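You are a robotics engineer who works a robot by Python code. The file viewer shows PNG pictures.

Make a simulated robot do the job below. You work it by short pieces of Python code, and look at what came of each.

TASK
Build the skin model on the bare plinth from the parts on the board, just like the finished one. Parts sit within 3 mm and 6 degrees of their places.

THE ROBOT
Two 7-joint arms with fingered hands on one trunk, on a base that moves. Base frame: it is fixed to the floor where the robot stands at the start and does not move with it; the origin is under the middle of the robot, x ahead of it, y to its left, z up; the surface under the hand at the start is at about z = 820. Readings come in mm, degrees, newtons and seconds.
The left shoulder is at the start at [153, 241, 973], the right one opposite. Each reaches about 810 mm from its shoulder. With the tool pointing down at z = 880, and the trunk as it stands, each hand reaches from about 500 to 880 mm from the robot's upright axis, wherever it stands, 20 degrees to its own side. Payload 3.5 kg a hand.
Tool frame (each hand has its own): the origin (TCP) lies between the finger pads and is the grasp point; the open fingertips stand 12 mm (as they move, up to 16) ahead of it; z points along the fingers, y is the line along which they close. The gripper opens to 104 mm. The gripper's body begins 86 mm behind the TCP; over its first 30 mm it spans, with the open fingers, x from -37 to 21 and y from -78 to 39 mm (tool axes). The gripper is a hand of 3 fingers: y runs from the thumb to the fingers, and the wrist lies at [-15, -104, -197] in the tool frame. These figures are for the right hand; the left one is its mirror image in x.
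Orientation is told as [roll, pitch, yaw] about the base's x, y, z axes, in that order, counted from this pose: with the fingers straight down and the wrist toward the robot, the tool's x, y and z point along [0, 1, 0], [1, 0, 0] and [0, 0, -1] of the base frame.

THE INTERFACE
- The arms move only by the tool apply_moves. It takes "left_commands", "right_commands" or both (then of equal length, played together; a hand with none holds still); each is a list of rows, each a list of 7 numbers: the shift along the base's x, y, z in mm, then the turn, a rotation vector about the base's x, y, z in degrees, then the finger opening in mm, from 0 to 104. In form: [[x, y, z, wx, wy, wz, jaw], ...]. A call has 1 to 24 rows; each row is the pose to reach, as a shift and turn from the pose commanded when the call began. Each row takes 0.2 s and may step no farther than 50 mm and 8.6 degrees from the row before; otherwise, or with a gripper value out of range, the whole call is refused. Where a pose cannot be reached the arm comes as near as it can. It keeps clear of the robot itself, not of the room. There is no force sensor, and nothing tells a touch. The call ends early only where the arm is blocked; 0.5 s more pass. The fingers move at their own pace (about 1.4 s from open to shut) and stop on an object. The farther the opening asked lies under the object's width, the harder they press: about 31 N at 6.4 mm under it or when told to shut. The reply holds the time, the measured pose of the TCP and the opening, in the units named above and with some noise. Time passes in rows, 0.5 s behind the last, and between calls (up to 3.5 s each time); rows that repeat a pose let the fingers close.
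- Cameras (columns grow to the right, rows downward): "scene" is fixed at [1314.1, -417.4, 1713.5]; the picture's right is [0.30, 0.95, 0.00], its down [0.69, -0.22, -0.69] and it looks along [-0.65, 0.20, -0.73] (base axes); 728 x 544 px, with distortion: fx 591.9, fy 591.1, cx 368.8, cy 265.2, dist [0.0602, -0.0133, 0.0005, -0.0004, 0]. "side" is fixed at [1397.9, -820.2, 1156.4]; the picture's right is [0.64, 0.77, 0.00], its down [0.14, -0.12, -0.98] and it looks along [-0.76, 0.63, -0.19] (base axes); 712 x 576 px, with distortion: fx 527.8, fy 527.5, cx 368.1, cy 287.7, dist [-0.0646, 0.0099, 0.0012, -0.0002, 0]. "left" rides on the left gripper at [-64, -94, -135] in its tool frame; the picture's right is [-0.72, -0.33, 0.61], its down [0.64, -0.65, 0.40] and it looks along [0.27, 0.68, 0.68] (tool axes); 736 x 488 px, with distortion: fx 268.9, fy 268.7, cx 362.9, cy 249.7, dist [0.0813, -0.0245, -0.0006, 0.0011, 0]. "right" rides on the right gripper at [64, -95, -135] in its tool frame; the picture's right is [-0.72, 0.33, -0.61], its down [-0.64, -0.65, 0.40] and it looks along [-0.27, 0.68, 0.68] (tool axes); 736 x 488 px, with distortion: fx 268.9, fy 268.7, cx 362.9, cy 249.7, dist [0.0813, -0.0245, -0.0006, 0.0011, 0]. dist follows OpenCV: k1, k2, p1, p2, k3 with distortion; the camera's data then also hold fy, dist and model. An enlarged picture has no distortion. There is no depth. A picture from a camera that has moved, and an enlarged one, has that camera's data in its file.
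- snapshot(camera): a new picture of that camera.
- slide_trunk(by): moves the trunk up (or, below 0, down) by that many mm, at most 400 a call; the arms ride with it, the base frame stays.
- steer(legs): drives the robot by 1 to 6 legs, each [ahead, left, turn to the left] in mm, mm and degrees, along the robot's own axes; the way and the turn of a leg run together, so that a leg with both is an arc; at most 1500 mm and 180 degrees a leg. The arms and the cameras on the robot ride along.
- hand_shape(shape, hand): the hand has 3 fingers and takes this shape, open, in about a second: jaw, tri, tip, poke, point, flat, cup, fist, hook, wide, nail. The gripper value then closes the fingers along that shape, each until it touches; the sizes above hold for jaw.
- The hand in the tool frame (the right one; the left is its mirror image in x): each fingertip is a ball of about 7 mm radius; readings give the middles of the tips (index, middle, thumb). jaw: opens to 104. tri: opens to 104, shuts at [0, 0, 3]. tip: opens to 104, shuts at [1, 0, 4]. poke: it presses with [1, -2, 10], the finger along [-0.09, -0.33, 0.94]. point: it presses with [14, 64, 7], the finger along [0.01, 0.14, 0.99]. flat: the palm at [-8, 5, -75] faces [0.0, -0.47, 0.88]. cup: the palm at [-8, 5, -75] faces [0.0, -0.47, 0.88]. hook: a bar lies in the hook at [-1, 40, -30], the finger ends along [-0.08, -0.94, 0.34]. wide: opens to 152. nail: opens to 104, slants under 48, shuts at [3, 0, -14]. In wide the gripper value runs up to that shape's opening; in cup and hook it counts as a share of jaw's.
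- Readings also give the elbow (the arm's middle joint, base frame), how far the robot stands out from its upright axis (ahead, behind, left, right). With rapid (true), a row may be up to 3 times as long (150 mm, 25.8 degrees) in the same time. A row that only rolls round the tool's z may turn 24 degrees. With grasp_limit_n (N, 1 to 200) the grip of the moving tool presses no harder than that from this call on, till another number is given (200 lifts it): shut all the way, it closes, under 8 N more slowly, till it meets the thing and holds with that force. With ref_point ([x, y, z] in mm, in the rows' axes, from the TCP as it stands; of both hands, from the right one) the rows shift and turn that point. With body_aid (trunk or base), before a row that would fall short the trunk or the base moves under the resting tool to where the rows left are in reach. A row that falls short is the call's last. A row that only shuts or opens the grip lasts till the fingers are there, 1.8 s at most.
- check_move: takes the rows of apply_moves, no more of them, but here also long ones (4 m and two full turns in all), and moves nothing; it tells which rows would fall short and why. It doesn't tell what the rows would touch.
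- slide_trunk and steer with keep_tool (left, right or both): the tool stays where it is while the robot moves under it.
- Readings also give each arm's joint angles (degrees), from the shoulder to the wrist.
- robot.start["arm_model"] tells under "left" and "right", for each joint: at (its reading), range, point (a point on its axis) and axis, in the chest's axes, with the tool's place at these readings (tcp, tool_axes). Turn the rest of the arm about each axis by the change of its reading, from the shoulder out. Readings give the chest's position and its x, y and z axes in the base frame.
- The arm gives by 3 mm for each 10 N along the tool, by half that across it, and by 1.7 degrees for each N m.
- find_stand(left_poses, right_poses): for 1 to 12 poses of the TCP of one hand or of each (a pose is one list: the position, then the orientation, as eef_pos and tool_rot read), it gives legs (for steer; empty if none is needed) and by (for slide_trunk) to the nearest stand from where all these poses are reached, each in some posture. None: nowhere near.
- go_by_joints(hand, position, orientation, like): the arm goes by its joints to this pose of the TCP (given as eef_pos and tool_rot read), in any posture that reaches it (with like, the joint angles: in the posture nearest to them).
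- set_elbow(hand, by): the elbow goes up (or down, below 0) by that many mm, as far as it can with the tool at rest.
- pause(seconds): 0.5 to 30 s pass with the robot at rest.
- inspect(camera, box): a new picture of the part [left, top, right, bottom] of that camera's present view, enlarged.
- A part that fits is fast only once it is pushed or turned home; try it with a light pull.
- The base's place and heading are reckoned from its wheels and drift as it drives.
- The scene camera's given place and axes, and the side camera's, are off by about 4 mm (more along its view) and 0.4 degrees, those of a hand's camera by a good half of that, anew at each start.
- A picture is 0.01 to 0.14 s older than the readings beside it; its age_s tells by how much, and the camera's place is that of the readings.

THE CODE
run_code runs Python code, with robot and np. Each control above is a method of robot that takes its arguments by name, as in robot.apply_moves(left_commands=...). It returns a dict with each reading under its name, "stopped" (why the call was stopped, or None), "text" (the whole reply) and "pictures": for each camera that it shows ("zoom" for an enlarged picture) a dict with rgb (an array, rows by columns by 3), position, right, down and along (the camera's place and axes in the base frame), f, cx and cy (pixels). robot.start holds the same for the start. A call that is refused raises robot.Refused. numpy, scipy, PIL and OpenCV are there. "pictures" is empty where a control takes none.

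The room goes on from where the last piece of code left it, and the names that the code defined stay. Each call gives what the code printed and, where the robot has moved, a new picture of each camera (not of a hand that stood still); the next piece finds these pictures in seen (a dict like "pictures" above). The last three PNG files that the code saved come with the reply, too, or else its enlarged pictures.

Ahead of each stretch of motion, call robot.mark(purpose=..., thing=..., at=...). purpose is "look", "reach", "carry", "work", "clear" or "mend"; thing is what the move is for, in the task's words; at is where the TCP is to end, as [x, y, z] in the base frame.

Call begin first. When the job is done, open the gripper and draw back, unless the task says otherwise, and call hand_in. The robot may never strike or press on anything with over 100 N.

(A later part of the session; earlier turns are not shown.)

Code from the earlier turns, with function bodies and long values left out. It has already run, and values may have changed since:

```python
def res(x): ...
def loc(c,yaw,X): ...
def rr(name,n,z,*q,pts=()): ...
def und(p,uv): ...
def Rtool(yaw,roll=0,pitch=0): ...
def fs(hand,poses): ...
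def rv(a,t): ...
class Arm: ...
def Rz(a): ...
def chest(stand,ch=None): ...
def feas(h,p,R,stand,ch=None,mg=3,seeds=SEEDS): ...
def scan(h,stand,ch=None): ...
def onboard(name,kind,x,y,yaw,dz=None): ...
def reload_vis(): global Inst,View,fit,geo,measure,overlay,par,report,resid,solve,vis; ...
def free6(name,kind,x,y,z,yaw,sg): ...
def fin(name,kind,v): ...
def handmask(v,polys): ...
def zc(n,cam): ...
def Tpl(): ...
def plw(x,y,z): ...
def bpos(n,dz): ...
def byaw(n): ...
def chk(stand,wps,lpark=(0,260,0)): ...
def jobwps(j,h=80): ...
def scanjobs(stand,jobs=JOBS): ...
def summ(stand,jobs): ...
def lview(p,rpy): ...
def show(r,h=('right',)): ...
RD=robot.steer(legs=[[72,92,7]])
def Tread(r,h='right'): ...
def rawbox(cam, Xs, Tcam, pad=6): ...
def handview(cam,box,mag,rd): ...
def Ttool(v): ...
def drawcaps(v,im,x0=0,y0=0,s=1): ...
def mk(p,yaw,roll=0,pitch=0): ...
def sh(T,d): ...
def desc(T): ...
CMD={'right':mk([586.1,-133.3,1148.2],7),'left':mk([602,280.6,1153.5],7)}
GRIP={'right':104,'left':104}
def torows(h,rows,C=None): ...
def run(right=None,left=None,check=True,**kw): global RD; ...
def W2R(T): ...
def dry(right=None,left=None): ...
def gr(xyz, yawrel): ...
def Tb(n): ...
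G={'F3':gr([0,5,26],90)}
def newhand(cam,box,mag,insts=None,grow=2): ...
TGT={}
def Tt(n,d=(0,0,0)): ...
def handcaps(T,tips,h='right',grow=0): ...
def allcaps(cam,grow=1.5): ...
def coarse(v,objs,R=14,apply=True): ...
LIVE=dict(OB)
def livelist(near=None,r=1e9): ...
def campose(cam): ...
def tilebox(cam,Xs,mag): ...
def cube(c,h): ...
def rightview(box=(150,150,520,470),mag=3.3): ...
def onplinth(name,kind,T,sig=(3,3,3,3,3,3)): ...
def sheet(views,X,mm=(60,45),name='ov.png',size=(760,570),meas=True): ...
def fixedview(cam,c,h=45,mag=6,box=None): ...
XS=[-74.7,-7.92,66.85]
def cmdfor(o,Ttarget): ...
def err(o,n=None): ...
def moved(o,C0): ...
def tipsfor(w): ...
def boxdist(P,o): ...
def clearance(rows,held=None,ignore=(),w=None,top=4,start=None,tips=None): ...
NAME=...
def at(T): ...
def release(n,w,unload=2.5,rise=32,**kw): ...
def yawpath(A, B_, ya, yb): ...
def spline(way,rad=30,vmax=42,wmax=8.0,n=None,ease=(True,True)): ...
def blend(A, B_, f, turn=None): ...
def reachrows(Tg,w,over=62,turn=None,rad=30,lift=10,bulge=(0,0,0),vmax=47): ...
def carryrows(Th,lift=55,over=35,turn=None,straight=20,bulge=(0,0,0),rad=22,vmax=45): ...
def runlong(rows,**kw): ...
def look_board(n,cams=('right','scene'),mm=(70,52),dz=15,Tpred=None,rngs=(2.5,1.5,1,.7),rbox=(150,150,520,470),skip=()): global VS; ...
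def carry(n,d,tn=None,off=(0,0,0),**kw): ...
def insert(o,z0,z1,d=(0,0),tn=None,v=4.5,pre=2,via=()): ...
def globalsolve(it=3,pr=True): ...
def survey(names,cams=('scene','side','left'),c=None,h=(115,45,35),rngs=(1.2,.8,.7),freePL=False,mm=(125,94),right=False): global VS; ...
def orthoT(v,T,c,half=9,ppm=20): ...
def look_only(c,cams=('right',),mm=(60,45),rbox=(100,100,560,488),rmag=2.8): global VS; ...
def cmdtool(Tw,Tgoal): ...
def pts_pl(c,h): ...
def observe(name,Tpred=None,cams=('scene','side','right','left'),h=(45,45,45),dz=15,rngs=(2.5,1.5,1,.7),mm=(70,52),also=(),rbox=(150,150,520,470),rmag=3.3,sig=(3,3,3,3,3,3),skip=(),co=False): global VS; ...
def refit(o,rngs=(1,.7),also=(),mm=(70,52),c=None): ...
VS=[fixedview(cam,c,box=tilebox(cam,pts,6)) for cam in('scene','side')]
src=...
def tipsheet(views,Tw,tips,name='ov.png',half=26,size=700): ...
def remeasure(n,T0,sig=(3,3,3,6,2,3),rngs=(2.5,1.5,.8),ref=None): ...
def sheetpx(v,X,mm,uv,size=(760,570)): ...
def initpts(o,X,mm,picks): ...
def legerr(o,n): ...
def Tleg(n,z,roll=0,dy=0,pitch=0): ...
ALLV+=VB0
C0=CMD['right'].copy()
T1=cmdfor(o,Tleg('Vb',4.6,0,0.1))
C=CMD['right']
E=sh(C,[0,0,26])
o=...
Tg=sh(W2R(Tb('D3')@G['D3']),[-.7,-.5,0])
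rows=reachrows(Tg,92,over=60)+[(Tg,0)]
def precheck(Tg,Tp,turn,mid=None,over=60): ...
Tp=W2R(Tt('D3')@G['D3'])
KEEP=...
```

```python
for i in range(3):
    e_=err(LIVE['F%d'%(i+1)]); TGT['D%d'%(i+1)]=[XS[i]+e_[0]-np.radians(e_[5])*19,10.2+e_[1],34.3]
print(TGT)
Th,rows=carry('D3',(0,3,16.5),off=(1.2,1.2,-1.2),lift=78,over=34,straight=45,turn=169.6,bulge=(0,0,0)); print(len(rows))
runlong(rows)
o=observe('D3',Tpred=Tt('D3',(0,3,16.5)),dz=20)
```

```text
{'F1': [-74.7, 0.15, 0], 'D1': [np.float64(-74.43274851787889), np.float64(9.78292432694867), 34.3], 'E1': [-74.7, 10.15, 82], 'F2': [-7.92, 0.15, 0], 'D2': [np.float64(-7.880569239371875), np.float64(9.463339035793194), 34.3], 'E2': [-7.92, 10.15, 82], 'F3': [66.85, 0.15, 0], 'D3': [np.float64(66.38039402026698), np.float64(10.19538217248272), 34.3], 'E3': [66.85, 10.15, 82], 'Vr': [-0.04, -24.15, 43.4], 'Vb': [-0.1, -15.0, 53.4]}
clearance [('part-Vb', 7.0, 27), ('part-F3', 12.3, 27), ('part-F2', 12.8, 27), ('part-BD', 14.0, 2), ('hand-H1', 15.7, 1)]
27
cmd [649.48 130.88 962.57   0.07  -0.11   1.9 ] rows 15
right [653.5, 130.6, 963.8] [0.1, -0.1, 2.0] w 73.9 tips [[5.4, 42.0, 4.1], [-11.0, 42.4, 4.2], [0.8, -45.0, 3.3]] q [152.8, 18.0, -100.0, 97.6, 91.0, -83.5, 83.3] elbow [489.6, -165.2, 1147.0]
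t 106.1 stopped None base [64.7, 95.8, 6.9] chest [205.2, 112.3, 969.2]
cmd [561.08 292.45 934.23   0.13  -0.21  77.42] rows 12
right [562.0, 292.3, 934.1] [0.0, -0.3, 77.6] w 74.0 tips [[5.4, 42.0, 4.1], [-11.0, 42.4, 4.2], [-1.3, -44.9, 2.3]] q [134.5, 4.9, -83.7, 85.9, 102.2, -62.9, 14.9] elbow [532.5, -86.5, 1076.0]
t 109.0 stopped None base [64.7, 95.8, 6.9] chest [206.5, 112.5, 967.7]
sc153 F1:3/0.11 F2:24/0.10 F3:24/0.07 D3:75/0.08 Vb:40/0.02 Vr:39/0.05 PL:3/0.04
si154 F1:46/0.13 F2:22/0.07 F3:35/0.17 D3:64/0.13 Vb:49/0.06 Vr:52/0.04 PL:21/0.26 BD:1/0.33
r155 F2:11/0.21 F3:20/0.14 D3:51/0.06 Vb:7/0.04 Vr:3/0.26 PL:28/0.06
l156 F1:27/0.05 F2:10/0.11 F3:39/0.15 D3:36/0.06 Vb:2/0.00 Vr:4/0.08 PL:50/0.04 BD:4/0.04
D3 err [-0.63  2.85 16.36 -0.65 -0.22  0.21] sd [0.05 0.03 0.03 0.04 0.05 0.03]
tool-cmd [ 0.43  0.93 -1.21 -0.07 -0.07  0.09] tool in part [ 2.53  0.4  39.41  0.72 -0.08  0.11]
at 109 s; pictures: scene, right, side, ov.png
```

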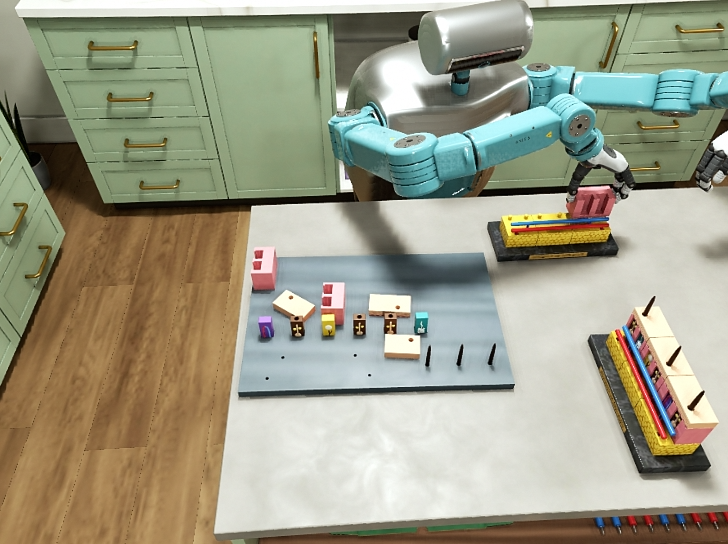

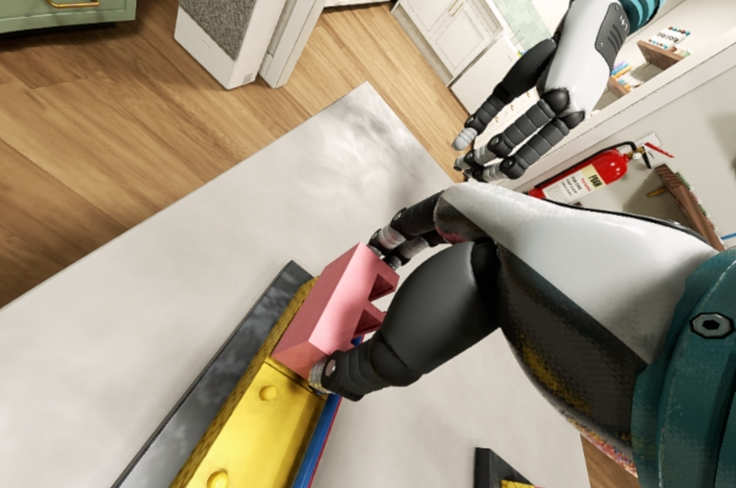

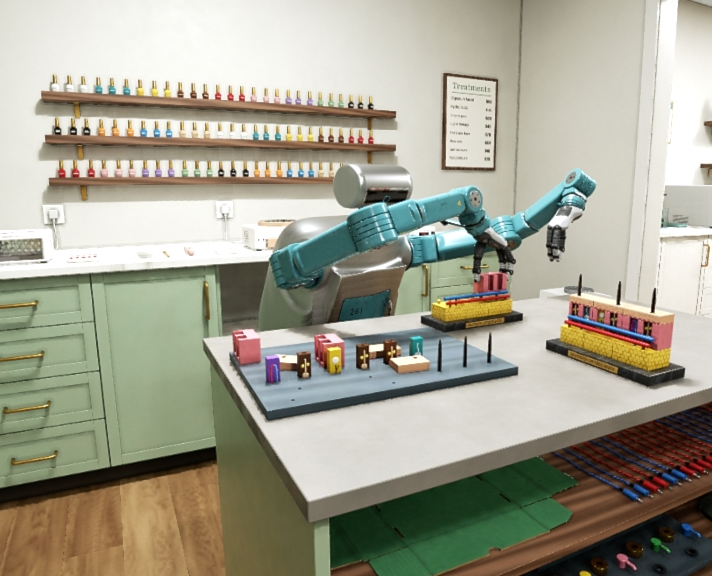

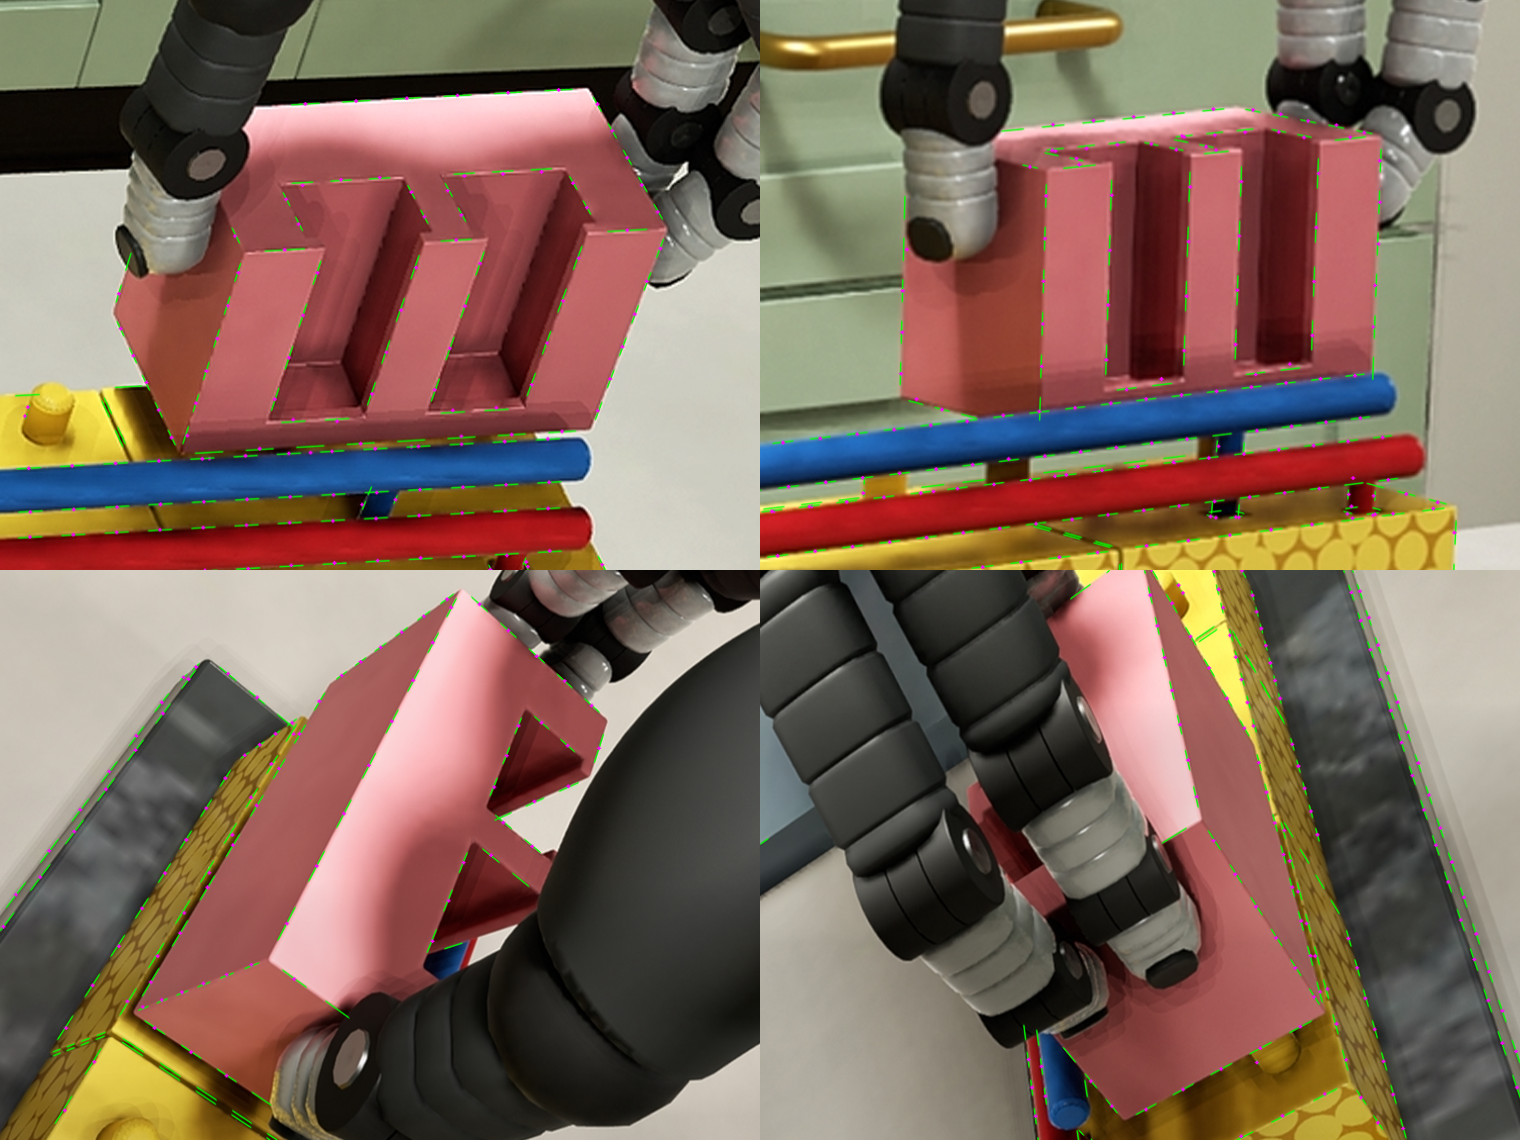

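```python
KEEP+=VS; ALLV+=VS
run(insert(o,12.5,-1.6,(0.3,0.1)))
o=observe('D3',Tpred=Tt('D3',(.2,0,.3)),dz=20,also=['F3'],rngs=(2,1.2,.7))
```

```text
cmd [564.46 292.79 916.27   0.78   0.01  77.21] rows 8
right [565.0, 291.8, 916.8] [0.7, 0.0, 77.5] w 74.0 tips [[5.4, 42.0, 4.1], [-11.0, 42.4, 4.2], [-1.3, -44.9, 2.3]] q [132.6, 4.9, -84.6, 86.3, 101.0, -61.9, 14.9] elbow [533.8, -88.5, 1065.5]
t 110.9 stopped None base [64.7, 95.8, 6.9] chest [206.3, 112.5, 967.7]
sc158 F1:3/0.10 F2:24/0.11 F3:24/0.10 D3:46/0.08 Vb:40/0.06 Vr:39/0.08 PL:6/0.03
si159 F1:45/0.13 F2:22/0.11 F3:30/0.14 D3:53/0.17 Vb:50/0.10 Vr:52/0.08 PL:24/0.19 BD:4/0.38
r160 F2:11/0.20 F3:20/0.04 D3:51/0.04 Vb:5/0.05 Vr:2/0.31 PL:28/0.05
l161 F1:30/0.06 F2:14/0.19 F3:38/0.07 D3:37/0.05 Vr:2/0.31 PL:53/0.03 BD:1/0.12
D3 err [ 0.46 -0.08 -0.11 -0.3   0.01  0.16] sd [0.06 0.03 0.03 0.04 0.05 0.03]
   F3 err [-0.36  0.    0.65  0.08  0.16  0.3 ]
tool-cmd [ 0.46  1.18 -0.01 -0.21  0.06  0.23] tool in part [ 2.62  0.38 39.13  0.88  0.04  0.09]
at 111 s; pictures: scene, right, side, ov.png
```

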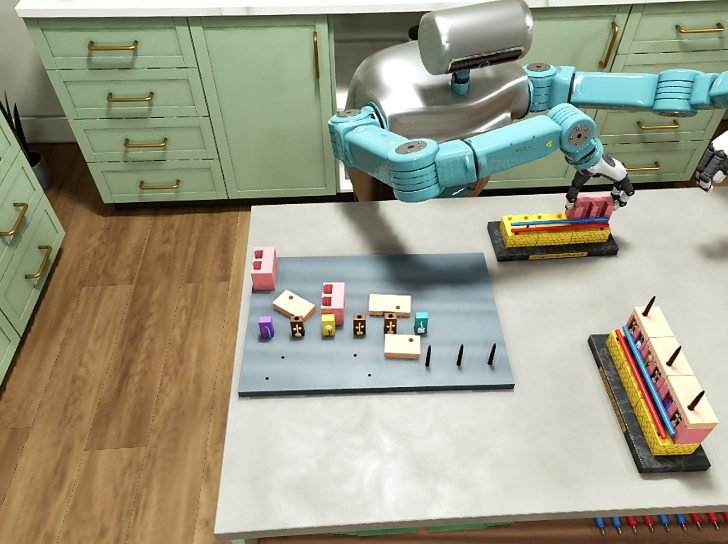

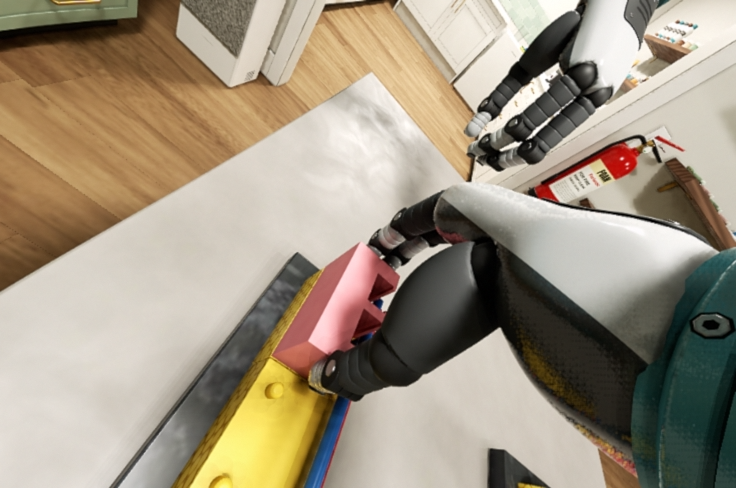

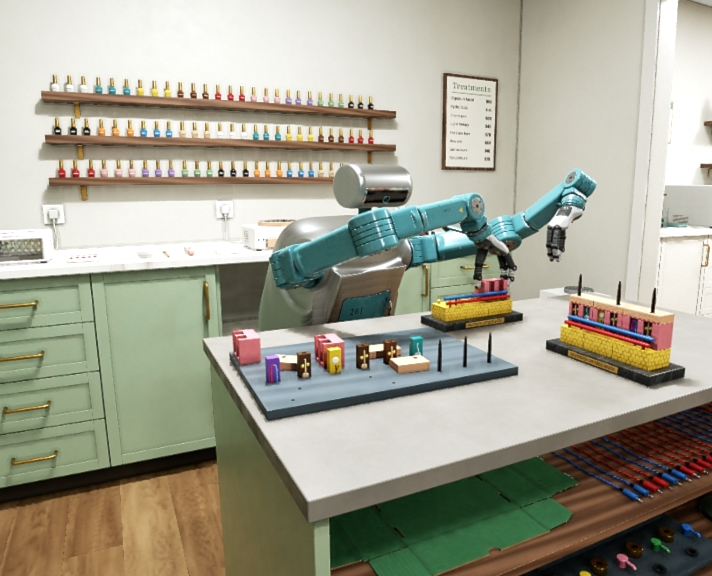

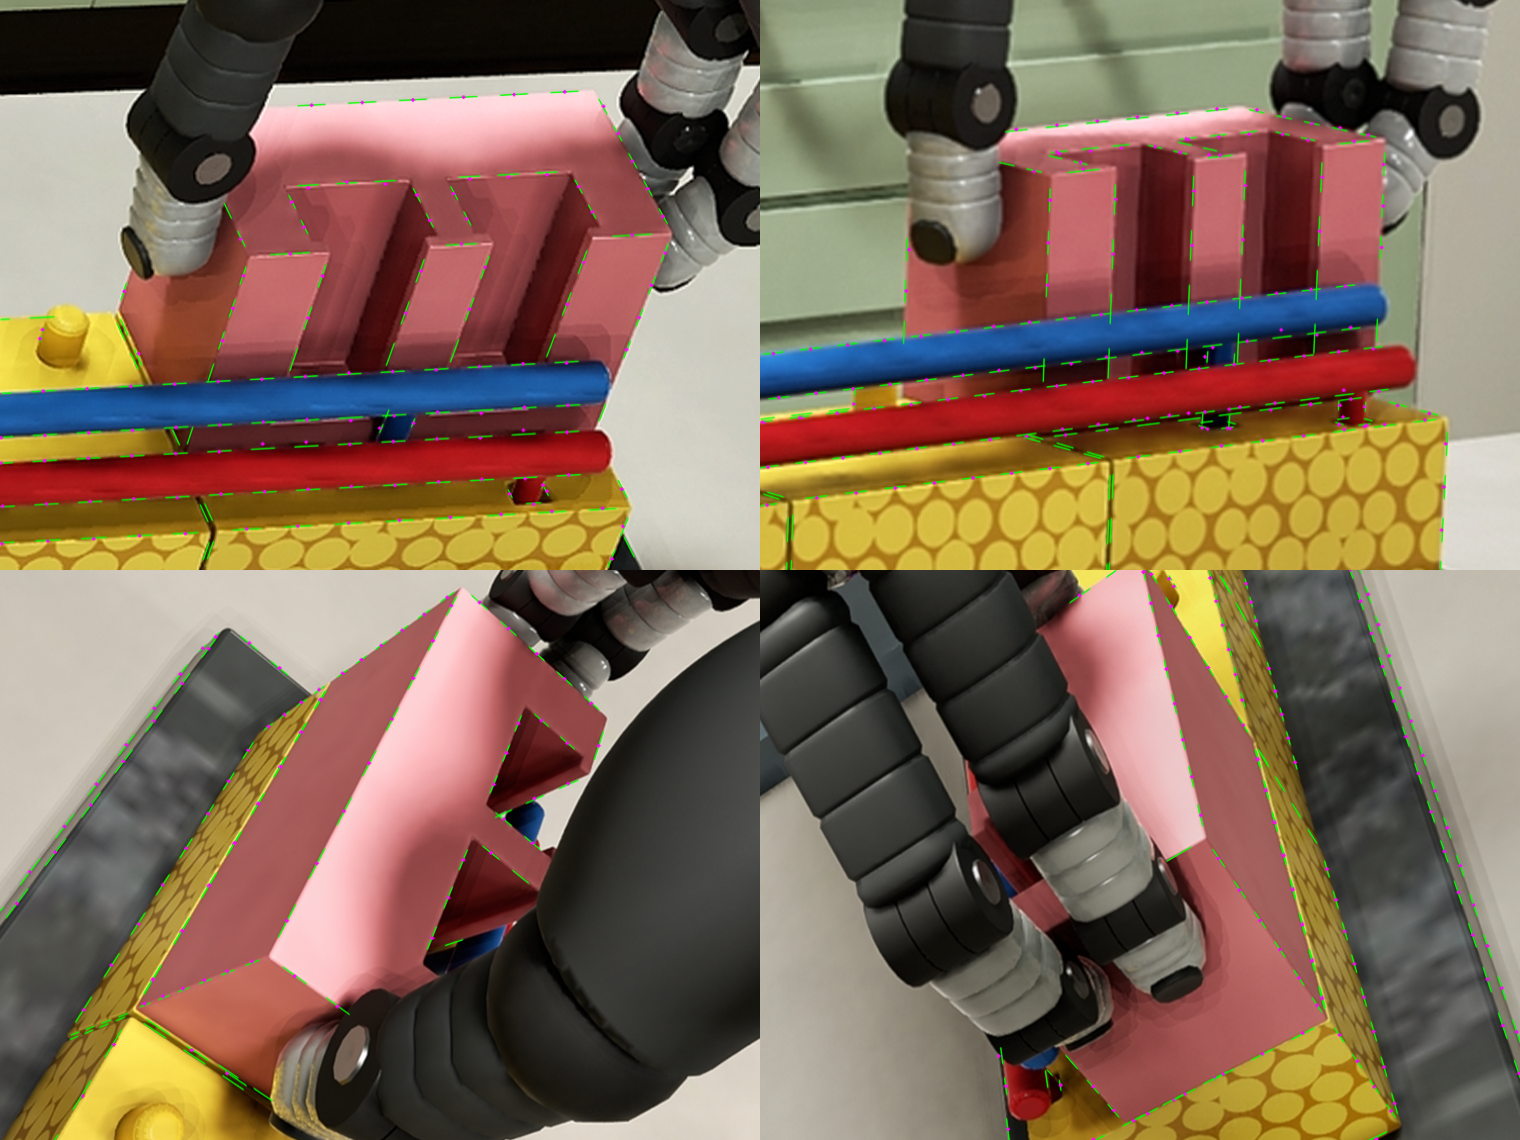

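```python
KEEP+=VS
release('D3',92,rise=28)
G['D2']=gr([0,0,41],180); Tg=sh(W2R(Tb('D2')@G['D2']),[.3,-1.2,0]); rows=reachrows(Tg,56,over=58)+[(Tg,0)]; clearance(rows[:-1],top=5); print(len(rows),desc(Tg))
Tp=W2R(Tt('D2')@G['D2'])
if precheck(Tg,Tp,93,over=45):
    robot.mark(purpose='reach',thing=NAME['D2'],at=at(Tg))
    run(rows,grasp_limit_n=18)
    G['D2']=look_board('D2',('right','scene','side'),dz=24); KEEP+=VS
```

```text
cmd [564.46 292.79 946.77   0.78   0.01  77.21] rows 4
right [564.3, 292.5, 948.7] [0.7, 0.1, 77.5] w 92.1 tips [[5.4, 52.9, 4.8], [-11.3, 52.9, 3.9], [-0.3, -53.8, 3.7]] q [134.8, 3.9, -81.6, 82.5, 103.7, -65.8, 12.9] elbow [528.3, -83.4, 1075.9]
t 113.0 stopped None base [64.7, 95.8, 6.9] chest [206.5, 112.6, 967.7]
clearance [('hand-D2', 6.9, 20), ('hand-D3', 15.8, 1), ('hand-BD', 29.8, 20), ('hand-E2', 37.8, 20), ('hand-Vb', 39.9, 6)]
21 [ 493.53 -376.28  878.62    0.02    0.01   74.26]
every row is in reach
cmd [ 493.53 -376.28  878.62    0.02    0.01   74.26] rows 21
right [495.3, -377.6, 876.8] [-0.1, -0.1, 74.4] w 35.6 tips [[6.6, 24.8, 4.1], [-11.2, 24.0, 4.4], [-0.1, -25.5, 2.7]] q [123.8, 106.3, -75.4, 94.0, 126.2, -104.2, -67.2] elbow [230.4, -426.0, 955.8]
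t 118.6 stopped None base [64.7, 95.8, 6.9] chest [206.6, 112.5, 967.5]
r163 D2:54/0.08 Ip:15/0.09 BD:29/0.25
sc164 D1:9/0.15 D2:55/0.14 E2:35/0.05 BD:8/0.14
si165 D2:71/0.11 E2:17/0.16 Ip:23/0.04 Ia:13/0.03 BD:23/0.04
D2 moved [ 0.44 -3.03  0.42 -0.61  0.1   0.06]
tool-cmd [ 0.64  0.29 -2.12 -0.04 -0.03 -0.09] tool in part [ 0.65  2.   38.49 -0.14 -0.65 89.85]
at 119 s; pictures: scene, right, side, ov.png
```

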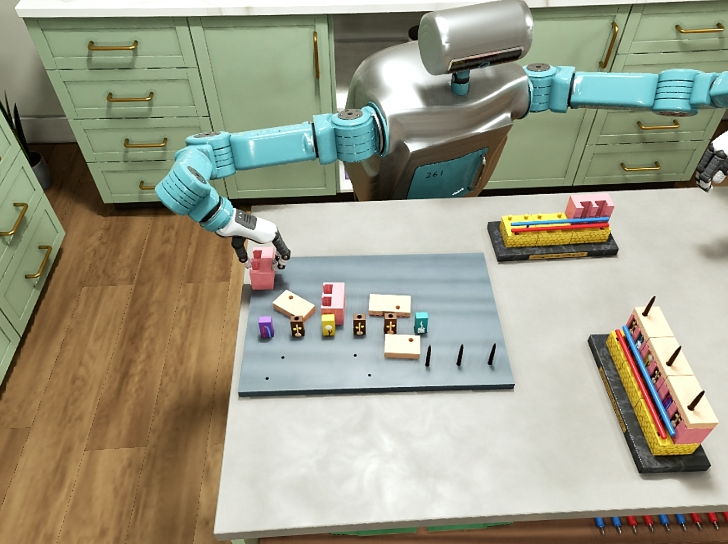

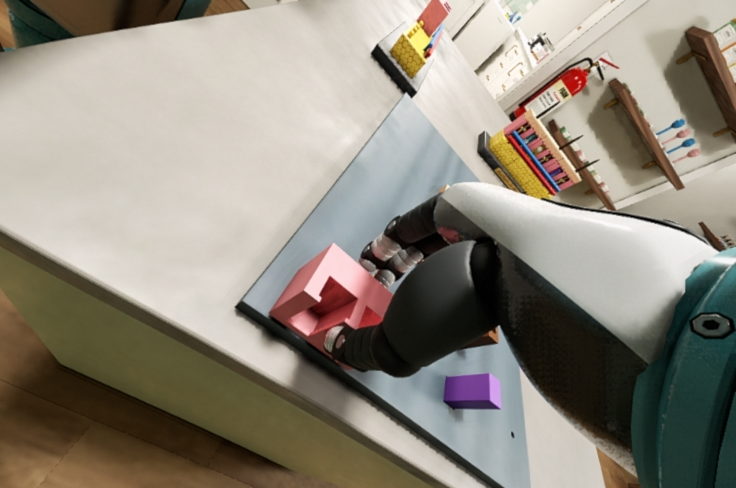

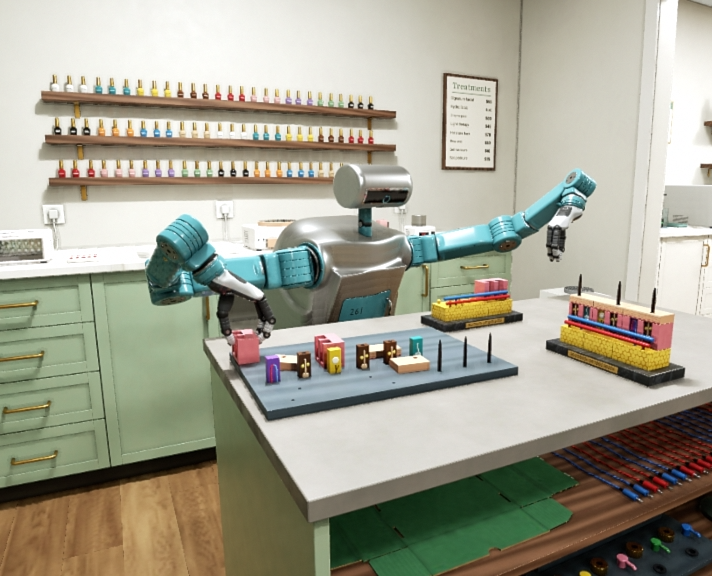

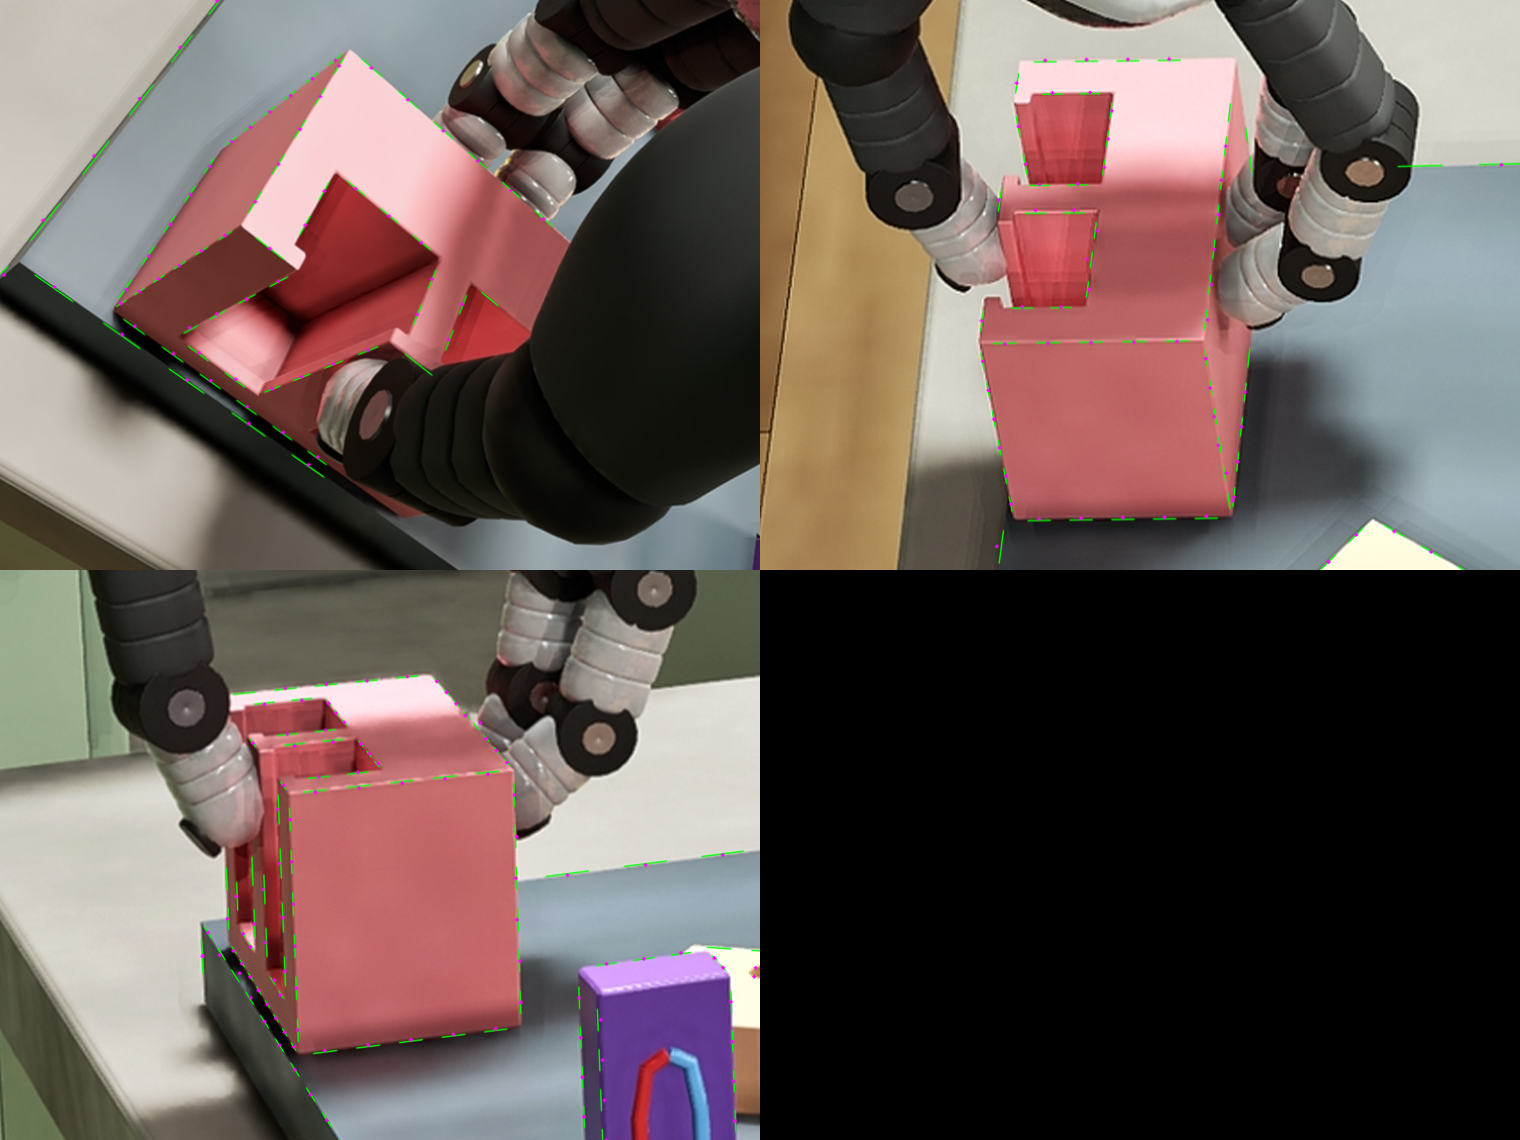

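```python
import inspect as _ins
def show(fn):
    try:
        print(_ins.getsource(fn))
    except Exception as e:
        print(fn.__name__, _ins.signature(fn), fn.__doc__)
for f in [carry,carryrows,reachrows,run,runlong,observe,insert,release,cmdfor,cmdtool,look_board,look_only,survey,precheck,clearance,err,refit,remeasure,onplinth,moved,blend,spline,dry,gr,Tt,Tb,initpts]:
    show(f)
print(CMD, GRIP)
print({k:np.round(v,2) if not isinstance(v,dict) else v for k,v in TGT.items()})
```

```text
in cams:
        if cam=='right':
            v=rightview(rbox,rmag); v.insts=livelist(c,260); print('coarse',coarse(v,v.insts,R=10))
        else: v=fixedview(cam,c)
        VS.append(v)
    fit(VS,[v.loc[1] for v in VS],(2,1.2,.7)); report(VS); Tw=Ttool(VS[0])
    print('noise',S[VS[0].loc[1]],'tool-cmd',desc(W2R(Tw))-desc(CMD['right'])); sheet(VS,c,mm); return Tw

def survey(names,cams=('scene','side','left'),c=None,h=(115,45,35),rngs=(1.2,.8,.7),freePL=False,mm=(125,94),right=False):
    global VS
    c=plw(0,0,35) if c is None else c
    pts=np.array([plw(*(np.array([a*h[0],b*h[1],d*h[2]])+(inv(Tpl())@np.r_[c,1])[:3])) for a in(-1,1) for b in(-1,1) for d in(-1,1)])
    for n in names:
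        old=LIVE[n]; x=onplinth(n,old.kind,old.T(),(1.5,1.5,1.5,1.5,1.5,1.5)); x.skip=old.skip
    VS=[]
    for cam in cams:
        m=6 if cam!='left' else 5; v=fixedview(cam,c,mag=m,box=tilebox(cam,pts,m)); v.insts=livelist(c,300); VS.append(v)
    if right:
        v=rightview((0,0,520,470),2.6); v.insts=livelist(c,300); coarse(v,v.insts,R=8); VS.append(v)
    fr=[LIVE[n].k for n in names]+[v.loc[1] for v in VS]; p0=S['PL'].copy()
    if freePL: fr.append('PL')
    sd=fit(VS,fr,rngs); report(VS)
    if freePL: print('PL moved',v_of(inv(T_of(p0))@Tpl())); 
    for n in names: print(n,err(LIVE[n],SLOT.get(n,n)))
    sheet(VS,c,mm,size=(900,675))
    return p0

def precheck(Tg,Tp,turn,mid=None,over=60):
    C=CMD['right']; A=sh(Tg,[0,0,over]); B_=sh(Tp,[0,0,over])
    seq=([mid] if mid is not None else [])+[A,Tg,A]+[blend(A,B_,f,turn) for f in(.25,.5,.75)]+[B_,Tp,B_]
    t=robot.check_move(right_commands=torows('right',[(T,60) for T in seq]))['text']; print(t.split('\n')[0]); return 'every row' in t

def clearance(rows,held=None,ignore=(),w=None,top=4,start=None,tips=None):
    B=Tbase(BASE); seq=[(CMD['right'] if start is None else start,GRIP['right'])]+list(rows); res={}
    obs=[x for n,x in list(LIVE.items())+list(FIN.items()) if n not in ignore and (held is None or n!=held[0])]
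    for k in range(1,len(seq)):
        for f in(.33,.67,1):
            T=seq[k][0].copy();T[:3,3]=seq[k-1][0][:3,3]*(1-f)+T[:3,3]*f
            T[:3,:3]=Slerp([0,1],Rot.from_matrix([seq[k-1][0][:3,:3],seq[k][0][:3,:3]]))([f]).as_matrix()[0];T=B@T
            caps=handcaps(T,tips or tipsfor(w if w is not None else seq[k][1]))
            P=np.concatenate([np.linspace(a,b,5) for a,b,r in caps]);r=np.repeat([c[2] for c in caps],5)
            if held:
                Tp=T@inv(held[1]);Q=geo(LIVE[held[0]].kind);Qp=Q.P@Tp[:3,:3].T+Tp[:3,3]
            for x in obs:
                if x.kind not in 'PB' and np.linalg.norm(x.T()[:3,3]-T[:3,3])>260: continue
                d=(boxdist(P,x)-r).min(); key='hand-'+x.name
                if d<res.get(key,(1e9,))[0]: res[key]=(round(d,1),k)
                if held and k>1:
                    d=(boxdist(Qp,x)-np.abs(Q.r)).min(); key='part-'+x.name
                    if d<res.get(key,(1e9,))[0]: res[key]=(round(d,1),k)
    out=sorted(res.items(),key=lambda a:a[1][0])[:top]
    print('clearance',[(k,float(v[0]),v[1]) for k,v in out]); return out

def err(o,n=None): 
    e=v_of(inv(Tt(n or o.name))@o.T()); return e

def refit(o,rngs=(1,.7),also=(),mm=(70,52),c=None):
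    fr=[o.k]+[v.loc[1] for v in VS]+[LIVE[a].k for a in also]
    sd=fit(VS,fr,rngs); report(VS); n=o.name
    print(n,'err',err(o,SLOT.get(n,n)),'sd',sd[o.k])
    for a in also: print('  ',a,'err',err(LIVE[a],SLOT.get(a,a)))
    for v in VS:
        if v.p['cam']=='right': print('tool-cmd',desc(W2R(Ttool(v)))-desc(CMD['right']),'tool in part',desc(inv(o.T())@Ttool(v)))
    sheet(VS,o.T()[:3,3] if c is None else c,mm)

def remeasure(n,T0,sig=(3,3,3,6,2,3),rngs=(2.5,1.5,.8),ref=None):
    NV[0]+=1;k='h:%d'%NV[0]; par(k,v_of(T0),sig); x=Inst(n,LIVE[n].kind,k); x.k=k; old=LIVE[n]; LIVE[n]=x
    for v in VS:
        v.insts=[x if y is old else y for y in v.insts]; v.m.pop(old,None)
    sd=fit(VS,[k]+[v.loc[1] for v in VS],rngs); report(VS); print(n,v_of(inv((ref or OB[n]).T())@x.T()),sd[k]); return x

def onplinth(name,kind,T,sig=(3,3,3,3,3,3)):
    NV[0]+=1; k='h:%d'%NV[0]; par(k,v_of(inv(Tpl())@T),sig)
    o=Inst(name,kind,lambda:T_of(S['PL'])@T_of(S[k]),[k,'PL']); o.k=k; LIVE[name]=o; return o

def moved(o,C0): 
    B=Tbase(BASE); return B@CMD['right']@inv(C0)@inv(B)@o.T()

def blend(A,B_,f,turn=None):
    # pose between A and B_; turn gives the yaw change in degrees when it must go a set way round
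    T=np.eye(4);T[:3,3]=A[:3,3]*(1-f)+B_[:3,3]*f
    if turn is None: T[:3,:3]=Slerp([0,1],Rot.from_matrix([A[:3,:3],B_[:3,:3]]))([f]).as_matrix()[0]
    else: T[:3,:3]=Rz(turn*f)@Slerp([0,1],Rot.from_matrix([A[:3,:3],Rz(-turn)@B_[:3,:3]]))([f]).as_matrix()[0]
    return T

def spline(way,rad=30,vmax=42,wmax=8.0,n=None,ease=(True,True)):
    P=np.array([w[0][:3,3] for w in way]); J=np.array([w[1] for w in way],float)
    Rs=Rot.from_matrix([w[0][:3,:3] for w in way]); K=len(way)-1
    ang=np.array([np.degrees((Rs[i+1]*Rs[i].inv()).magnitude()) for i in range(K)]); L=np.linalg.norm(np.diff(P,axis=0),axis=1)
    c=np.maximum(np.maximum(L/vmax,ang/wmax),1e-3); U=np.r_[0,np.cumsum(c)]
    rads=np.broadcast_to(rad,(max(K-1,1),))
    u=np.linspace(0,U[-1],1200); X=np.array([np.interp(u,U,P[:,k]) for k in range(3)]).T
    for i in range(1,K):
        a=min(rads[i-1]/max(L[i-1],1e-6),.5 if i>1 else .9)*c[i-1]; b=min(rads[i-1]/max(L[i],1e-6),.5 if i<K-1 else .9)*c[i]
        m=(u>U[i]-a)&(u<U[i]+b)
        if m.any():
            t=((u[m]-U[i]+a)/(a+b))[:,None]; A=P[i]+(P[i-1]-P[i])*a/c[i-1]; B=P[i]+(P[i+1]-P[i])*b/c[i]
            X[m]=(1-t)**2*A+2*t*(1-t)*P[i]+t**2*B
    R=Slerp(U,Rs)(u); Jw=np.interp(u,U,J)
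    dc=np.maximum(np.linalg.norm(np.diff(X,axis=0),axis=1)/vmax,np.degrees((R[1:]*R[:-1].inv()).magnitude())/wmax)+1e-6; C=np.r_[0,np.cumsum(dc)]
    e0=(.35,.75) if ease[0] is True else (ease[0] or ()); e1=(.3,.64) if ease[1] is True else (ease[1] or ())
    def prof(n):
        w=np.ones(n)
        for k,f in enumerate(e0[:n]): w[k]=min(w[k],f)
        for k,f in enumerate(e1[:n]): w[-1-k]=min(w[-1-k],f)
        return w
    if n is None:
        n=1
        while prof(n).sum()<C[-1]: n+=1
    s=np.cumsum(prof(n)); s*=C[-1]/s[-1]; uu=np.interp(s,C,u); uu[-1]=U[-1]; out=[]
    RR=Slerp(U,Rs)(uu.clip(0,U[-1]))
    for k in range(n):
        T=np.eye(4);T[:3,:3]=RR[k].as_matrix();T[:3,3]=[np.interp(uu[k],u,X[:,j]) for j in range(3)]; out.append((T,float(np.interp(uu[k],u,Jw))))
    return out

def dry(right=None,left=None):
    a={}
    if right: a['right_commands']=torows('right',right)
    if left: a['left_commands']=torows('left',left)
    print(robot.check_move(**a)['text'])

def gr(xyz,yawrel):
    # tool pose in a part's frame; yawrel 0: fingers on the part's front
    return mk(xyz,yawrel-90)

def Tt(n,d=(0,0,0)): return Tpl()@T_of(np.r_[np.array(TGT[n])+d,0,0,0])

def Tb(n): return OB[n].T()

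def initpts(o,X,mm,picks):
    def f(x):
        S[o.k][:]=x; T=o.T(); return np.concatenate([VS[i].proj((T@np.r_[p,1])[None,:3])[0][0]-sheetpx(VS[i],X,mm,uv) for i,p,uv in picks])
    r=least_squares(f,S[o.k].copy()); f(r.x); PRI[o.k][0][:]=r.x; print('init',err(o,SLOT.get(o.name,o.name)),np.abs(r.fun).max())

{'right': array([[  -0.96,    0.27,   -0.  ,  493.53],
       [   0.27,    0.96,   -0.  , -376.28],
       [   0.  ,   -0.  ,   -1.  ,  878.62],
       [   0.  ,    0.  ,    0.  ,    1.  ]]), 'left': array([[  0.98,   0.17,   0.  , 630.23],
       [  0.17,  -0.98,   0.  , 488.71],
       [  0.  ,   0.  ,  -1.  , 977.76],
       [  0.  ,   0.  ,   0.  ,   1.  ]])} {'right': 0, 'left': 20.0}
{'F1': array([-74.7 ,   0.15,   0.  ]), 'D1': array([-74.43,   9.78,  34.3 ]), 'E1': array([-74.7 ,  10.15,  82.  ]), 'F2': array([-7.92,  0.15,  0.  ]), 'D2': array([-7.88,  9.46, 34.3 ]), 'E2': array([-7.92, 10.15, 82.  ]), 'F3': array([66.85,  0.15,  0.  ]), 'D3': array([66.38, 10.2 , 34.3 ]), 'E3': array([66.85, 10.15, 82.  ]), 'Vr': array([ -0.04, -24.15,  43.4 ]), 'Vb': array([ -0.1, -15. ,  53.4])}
at 119 s; pictures: none, as the robot has not moved
```

```python
srcof=show
def show(R,hands=('right',)):
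    for h in hands:
        print(h,'t %.1f'%R['time_s'],'pos',np.round(R[h+'_eef_pos'],1),'rot',np.round(R[h+'_tool_rot'],1),'w',R[h+'_grip_width'],'q',np.round(R.get(h+'_joint_angles',R.get(h+'_joints',[0])),0))
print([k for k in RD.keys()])
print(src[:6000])
```

```text
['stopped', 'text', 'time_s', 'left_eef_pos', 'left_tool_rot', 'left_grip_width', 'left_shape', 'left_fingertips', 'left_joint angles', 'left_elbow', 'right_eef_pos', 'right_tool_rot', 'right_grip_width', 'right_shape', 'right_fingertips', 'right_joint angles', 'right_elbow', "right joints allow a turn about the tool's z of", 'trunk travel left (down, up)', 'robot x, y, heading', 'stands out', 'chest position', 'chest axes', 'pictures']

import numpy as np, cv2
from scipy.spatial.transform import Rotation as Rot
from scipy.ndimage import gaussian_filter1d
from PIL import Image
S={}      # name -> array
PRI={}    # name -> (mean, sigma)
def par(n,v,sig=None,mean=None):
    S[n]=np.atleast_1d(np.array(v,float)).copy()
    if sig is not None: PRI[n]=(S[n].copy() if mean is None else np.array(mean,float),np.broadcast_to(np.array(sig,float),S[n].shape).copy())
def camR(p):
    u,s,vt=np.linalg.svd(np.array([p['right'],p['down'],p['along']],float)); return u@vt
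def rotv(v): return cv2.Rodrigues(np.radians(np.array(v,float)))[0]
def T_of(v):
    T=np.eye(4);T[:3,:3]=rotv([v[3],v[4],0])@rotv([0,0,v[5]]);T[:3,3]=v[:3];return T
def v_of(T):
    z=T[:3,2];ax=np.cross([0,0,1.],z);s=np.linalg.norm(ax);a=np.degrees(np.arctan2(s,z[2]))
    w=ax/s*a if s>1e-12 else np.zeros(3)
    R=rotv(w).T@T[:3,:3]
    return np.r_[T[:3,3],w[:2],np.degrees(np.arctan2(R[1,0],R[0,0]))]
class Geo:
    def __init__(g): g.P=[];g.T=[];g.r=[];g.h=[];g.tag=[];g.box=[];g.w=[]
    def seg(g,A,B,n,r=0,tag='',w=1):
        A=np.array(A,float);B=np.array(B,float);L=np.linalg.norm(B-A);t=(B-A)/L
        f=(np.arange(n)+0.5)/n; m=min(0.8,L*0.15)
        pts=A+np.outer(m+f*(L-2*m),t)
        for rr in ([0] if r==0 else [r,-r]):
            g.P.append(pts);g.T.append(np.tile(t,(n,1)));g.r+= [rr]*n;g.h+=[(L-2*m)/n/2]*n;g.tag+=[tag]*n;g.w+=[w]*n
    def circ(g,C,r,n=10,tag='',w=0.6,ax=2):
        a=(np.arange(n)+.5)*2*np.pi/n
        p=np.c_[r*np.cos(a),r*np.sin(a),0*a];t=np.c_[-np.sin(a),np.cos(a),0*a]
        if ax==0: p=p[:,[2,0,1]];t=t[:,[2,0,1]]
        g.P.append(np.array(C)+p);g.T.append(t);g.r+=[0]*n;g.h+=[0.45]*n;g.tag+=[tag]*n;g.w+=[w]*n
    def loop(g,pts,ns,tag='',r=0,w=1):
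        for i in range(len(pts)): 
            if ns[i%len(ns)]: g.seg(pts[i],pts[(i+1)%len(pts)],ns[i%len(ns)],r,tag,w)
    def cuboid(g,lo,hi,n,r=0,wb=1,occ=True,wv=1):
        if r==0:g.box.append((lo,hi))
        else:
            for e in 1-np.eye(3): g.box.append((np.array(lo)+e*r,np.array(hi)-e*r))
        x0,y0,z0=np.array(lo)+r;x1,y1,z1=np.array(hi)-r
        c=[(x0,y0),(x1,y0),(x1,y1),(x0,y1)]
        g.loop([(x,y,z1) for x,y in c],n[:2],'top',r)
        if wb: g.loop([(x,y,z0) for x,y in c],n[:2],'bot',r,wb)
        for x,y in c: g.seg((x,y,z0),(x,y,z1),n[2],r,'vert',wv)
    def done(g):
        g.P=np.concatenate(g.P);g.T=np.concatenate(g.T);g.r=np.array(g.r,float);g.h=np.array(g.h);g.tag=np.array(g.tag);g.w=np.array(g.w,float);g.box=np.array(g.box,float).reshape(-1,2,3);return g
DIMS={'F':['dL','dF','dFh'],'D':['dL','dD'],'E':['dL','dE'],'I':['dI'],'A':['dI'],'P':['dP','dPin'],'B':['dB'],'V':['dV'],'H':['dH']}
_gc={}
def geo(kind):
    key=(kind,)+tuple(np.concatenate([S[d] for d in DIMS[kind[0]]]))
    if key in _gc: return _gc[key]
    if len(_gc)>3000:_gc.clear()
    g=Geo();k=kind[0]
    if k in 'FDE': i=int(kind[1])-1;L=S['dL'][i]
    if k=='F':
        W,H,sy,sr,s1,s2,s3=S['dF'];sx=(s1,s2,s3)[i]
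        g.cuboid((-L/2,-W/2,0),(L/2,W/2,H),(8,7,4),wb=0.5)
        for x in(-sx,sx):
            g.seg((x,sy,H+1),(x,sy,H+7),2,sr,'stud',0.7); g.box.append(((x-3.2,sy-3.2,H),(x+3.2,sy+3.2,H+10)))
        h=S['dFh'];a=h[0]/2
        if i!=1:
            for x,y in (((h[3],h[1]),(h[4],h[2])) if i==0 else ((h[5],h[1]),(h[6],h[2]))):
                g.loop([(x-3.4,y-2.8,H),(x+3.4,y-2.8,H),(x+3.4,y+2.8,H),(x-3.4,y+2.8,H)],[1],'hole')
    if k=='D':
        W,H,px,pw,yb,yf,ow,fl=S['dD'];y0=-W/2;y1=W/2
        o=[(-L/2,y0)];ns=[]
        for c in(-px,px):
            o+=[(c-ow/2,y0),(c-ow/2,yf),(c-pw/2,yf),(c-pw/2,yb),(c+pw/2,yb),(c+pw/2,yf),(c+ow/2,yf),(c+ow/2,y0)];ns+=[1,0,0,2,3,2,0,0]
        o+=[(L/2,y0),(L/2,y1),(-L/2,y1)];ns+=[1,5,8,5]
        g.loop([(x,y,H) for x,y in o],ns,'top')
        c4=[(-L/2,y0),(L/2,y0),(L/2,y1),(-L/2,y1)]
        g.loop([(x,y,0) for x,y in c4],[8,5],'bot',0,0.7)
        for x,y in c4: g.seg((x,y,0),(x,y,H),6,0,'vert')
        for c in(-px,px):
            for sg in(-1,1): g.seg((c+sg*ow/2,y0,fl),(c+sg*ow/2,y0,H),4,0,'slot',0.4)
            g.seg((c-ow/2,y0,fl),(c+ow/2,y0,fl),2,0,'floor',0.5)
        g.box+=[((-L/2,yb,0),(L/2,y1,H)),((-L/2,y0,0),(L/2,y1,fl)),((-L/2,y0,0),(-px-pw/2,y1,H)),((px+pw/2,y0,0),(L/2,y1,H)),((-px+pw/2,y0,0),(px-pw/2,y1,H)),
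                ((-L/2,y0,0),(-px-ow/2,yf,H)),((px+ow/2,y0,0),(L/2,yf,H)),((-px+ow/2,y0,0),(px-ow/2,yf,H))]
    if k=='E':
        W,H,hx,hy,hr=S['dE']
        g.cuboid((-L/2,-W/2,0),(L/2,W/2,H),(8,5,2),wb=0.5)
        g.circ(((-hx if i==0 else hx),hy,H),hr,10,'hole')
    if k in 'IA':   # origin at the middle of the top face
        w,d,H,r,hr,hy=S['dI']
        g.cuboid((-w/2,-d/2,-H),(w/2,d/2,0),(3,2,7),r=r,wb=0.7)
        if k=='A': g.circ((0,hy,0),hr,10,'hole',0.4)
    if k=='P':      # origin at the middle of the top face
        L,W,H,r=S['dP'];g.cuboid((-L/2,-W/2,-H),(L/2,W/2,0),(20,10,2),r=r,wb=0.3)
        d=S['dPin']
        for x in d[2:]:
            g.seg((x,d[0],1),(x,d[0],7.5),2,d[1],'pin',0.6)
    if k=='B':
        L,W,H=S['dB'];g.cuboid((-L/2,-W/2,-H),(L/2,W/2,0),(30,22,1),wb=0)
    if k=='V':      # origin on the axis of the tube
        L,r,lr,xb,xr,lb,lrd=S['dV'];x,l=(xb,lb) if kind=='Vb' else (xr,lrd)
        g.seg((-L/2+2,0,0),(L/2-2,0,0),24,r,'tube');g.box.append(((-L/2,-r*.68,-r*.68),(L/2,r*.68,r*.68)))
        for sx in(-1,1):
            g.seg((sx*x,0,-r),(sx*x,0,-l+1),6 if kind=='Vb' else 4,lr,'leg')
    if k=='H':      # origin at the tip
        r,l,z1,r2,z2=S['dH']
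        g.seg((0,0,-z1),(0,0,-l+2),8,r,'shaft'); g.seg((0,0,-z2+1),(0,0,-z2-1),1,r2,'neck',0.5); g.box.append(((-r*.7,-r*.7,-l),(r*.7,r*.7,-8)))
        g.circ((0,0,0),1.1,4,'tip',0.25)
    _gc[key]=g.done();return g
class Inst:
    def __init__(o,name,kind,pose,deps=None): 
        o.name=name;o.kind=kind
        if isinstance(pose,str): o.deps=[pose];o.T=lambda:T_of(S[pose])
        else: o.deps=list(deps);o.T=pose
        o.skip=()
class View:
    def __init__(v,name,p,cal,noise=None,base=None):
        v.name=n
at 119 s; pictures: none, as the robot has not moved
```

```python
def show(R,hands=('right',)):
    for h in hands:
        print(h,'t %.1f'%R['time_s'],'pos',np.round(R[h+'_eef_pos'],1),'rot',np.round(R[h+'_tool_rot'],1),'w',R[h+'_grip_width'],'q',np.round(R[h+'_joint angles'],0),'chest z',R['chest position'][2])
show(RD)
Th,rows=carry('D2',(-3.5,3,16.5),off=(1,1,-1),lift=78,over=30,straight=30,turn=93)
print(len(rows),desc(Th))
for T,j in rows: print(desc(T))
dry(rows[:24])
```

```text
right t 118.6 pos [ 495.3 -377.6  876.8] rot [-0.1 -0.1 74.4] w 35.6 q [ 124.  106.  -75.   94.  126. -104.  -67.] chest z 967.5
clearance [('part-D3', 5.6, 18), ('part-Vb', 6.4, 19), ('part-F2', 10.1, 19), ('part-F1', 10.4, 19), ('part-Vr', 15.2, 19)]
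19 [542.47 215.6  933.26  -0.12  -0.64 167.03]
[ 493.53 -376.28  886.62    0.02    0.01   74.26]
[ 493.53 -376.28  904.39    0.02    0.01   74.26]
[ 493.95 -371.24  934.78    0.02    0.01   74.26]
[ 496.7  -337.97  956.52    0.02   -0.03   80.18]
[ 500.36 -293.73  957.55    0.02   -0.08   87.2 ]
[ 504.02 -249.45  958.04    0.02   -0.14   94.14]
[ 507.68 -205.18  958.54    0.01   -0.18  101.08]
[ 511.34 -160.91  959.04   -0.01   -0.23  108.02]
[ 515.   -116.63  959.53   -0.03   -0.28  114.96]
[518.66 -72.36 960.03  -0.05  -0.32 121.9 ]
[522.32 -28.09 960.53  -0.05  -0.37 128.83]
[525.98  16.19 961.02  -0.05  -0.42 135.77]
[529.64  60.46 961.52  -0.05  -0.47 142.71]
[533.31 104.73 962.02  -0.07  -0.52 149.65]
[536.97 149.   962.51  -0.08  -0.57 156.59]
[540.63 193.28 963.01  -0.11  -0.61 163.53]
[542.33 213.93 951.73  -0.12  -0.64 167.03]
[542.47 215.6  938.59  -0.12  -0.64 167.03]
[542.47 215.6  933.26  -0.12  -0.64 167.03]
every row is in reach
right fingertips at the last pose, as now bent (base frame): [[518.0, 215.0, 929.0], [521.0, 231.0, 929.0], [568.0, 209.0, 930.0]]
at 119 s; pictures: scene, side
```

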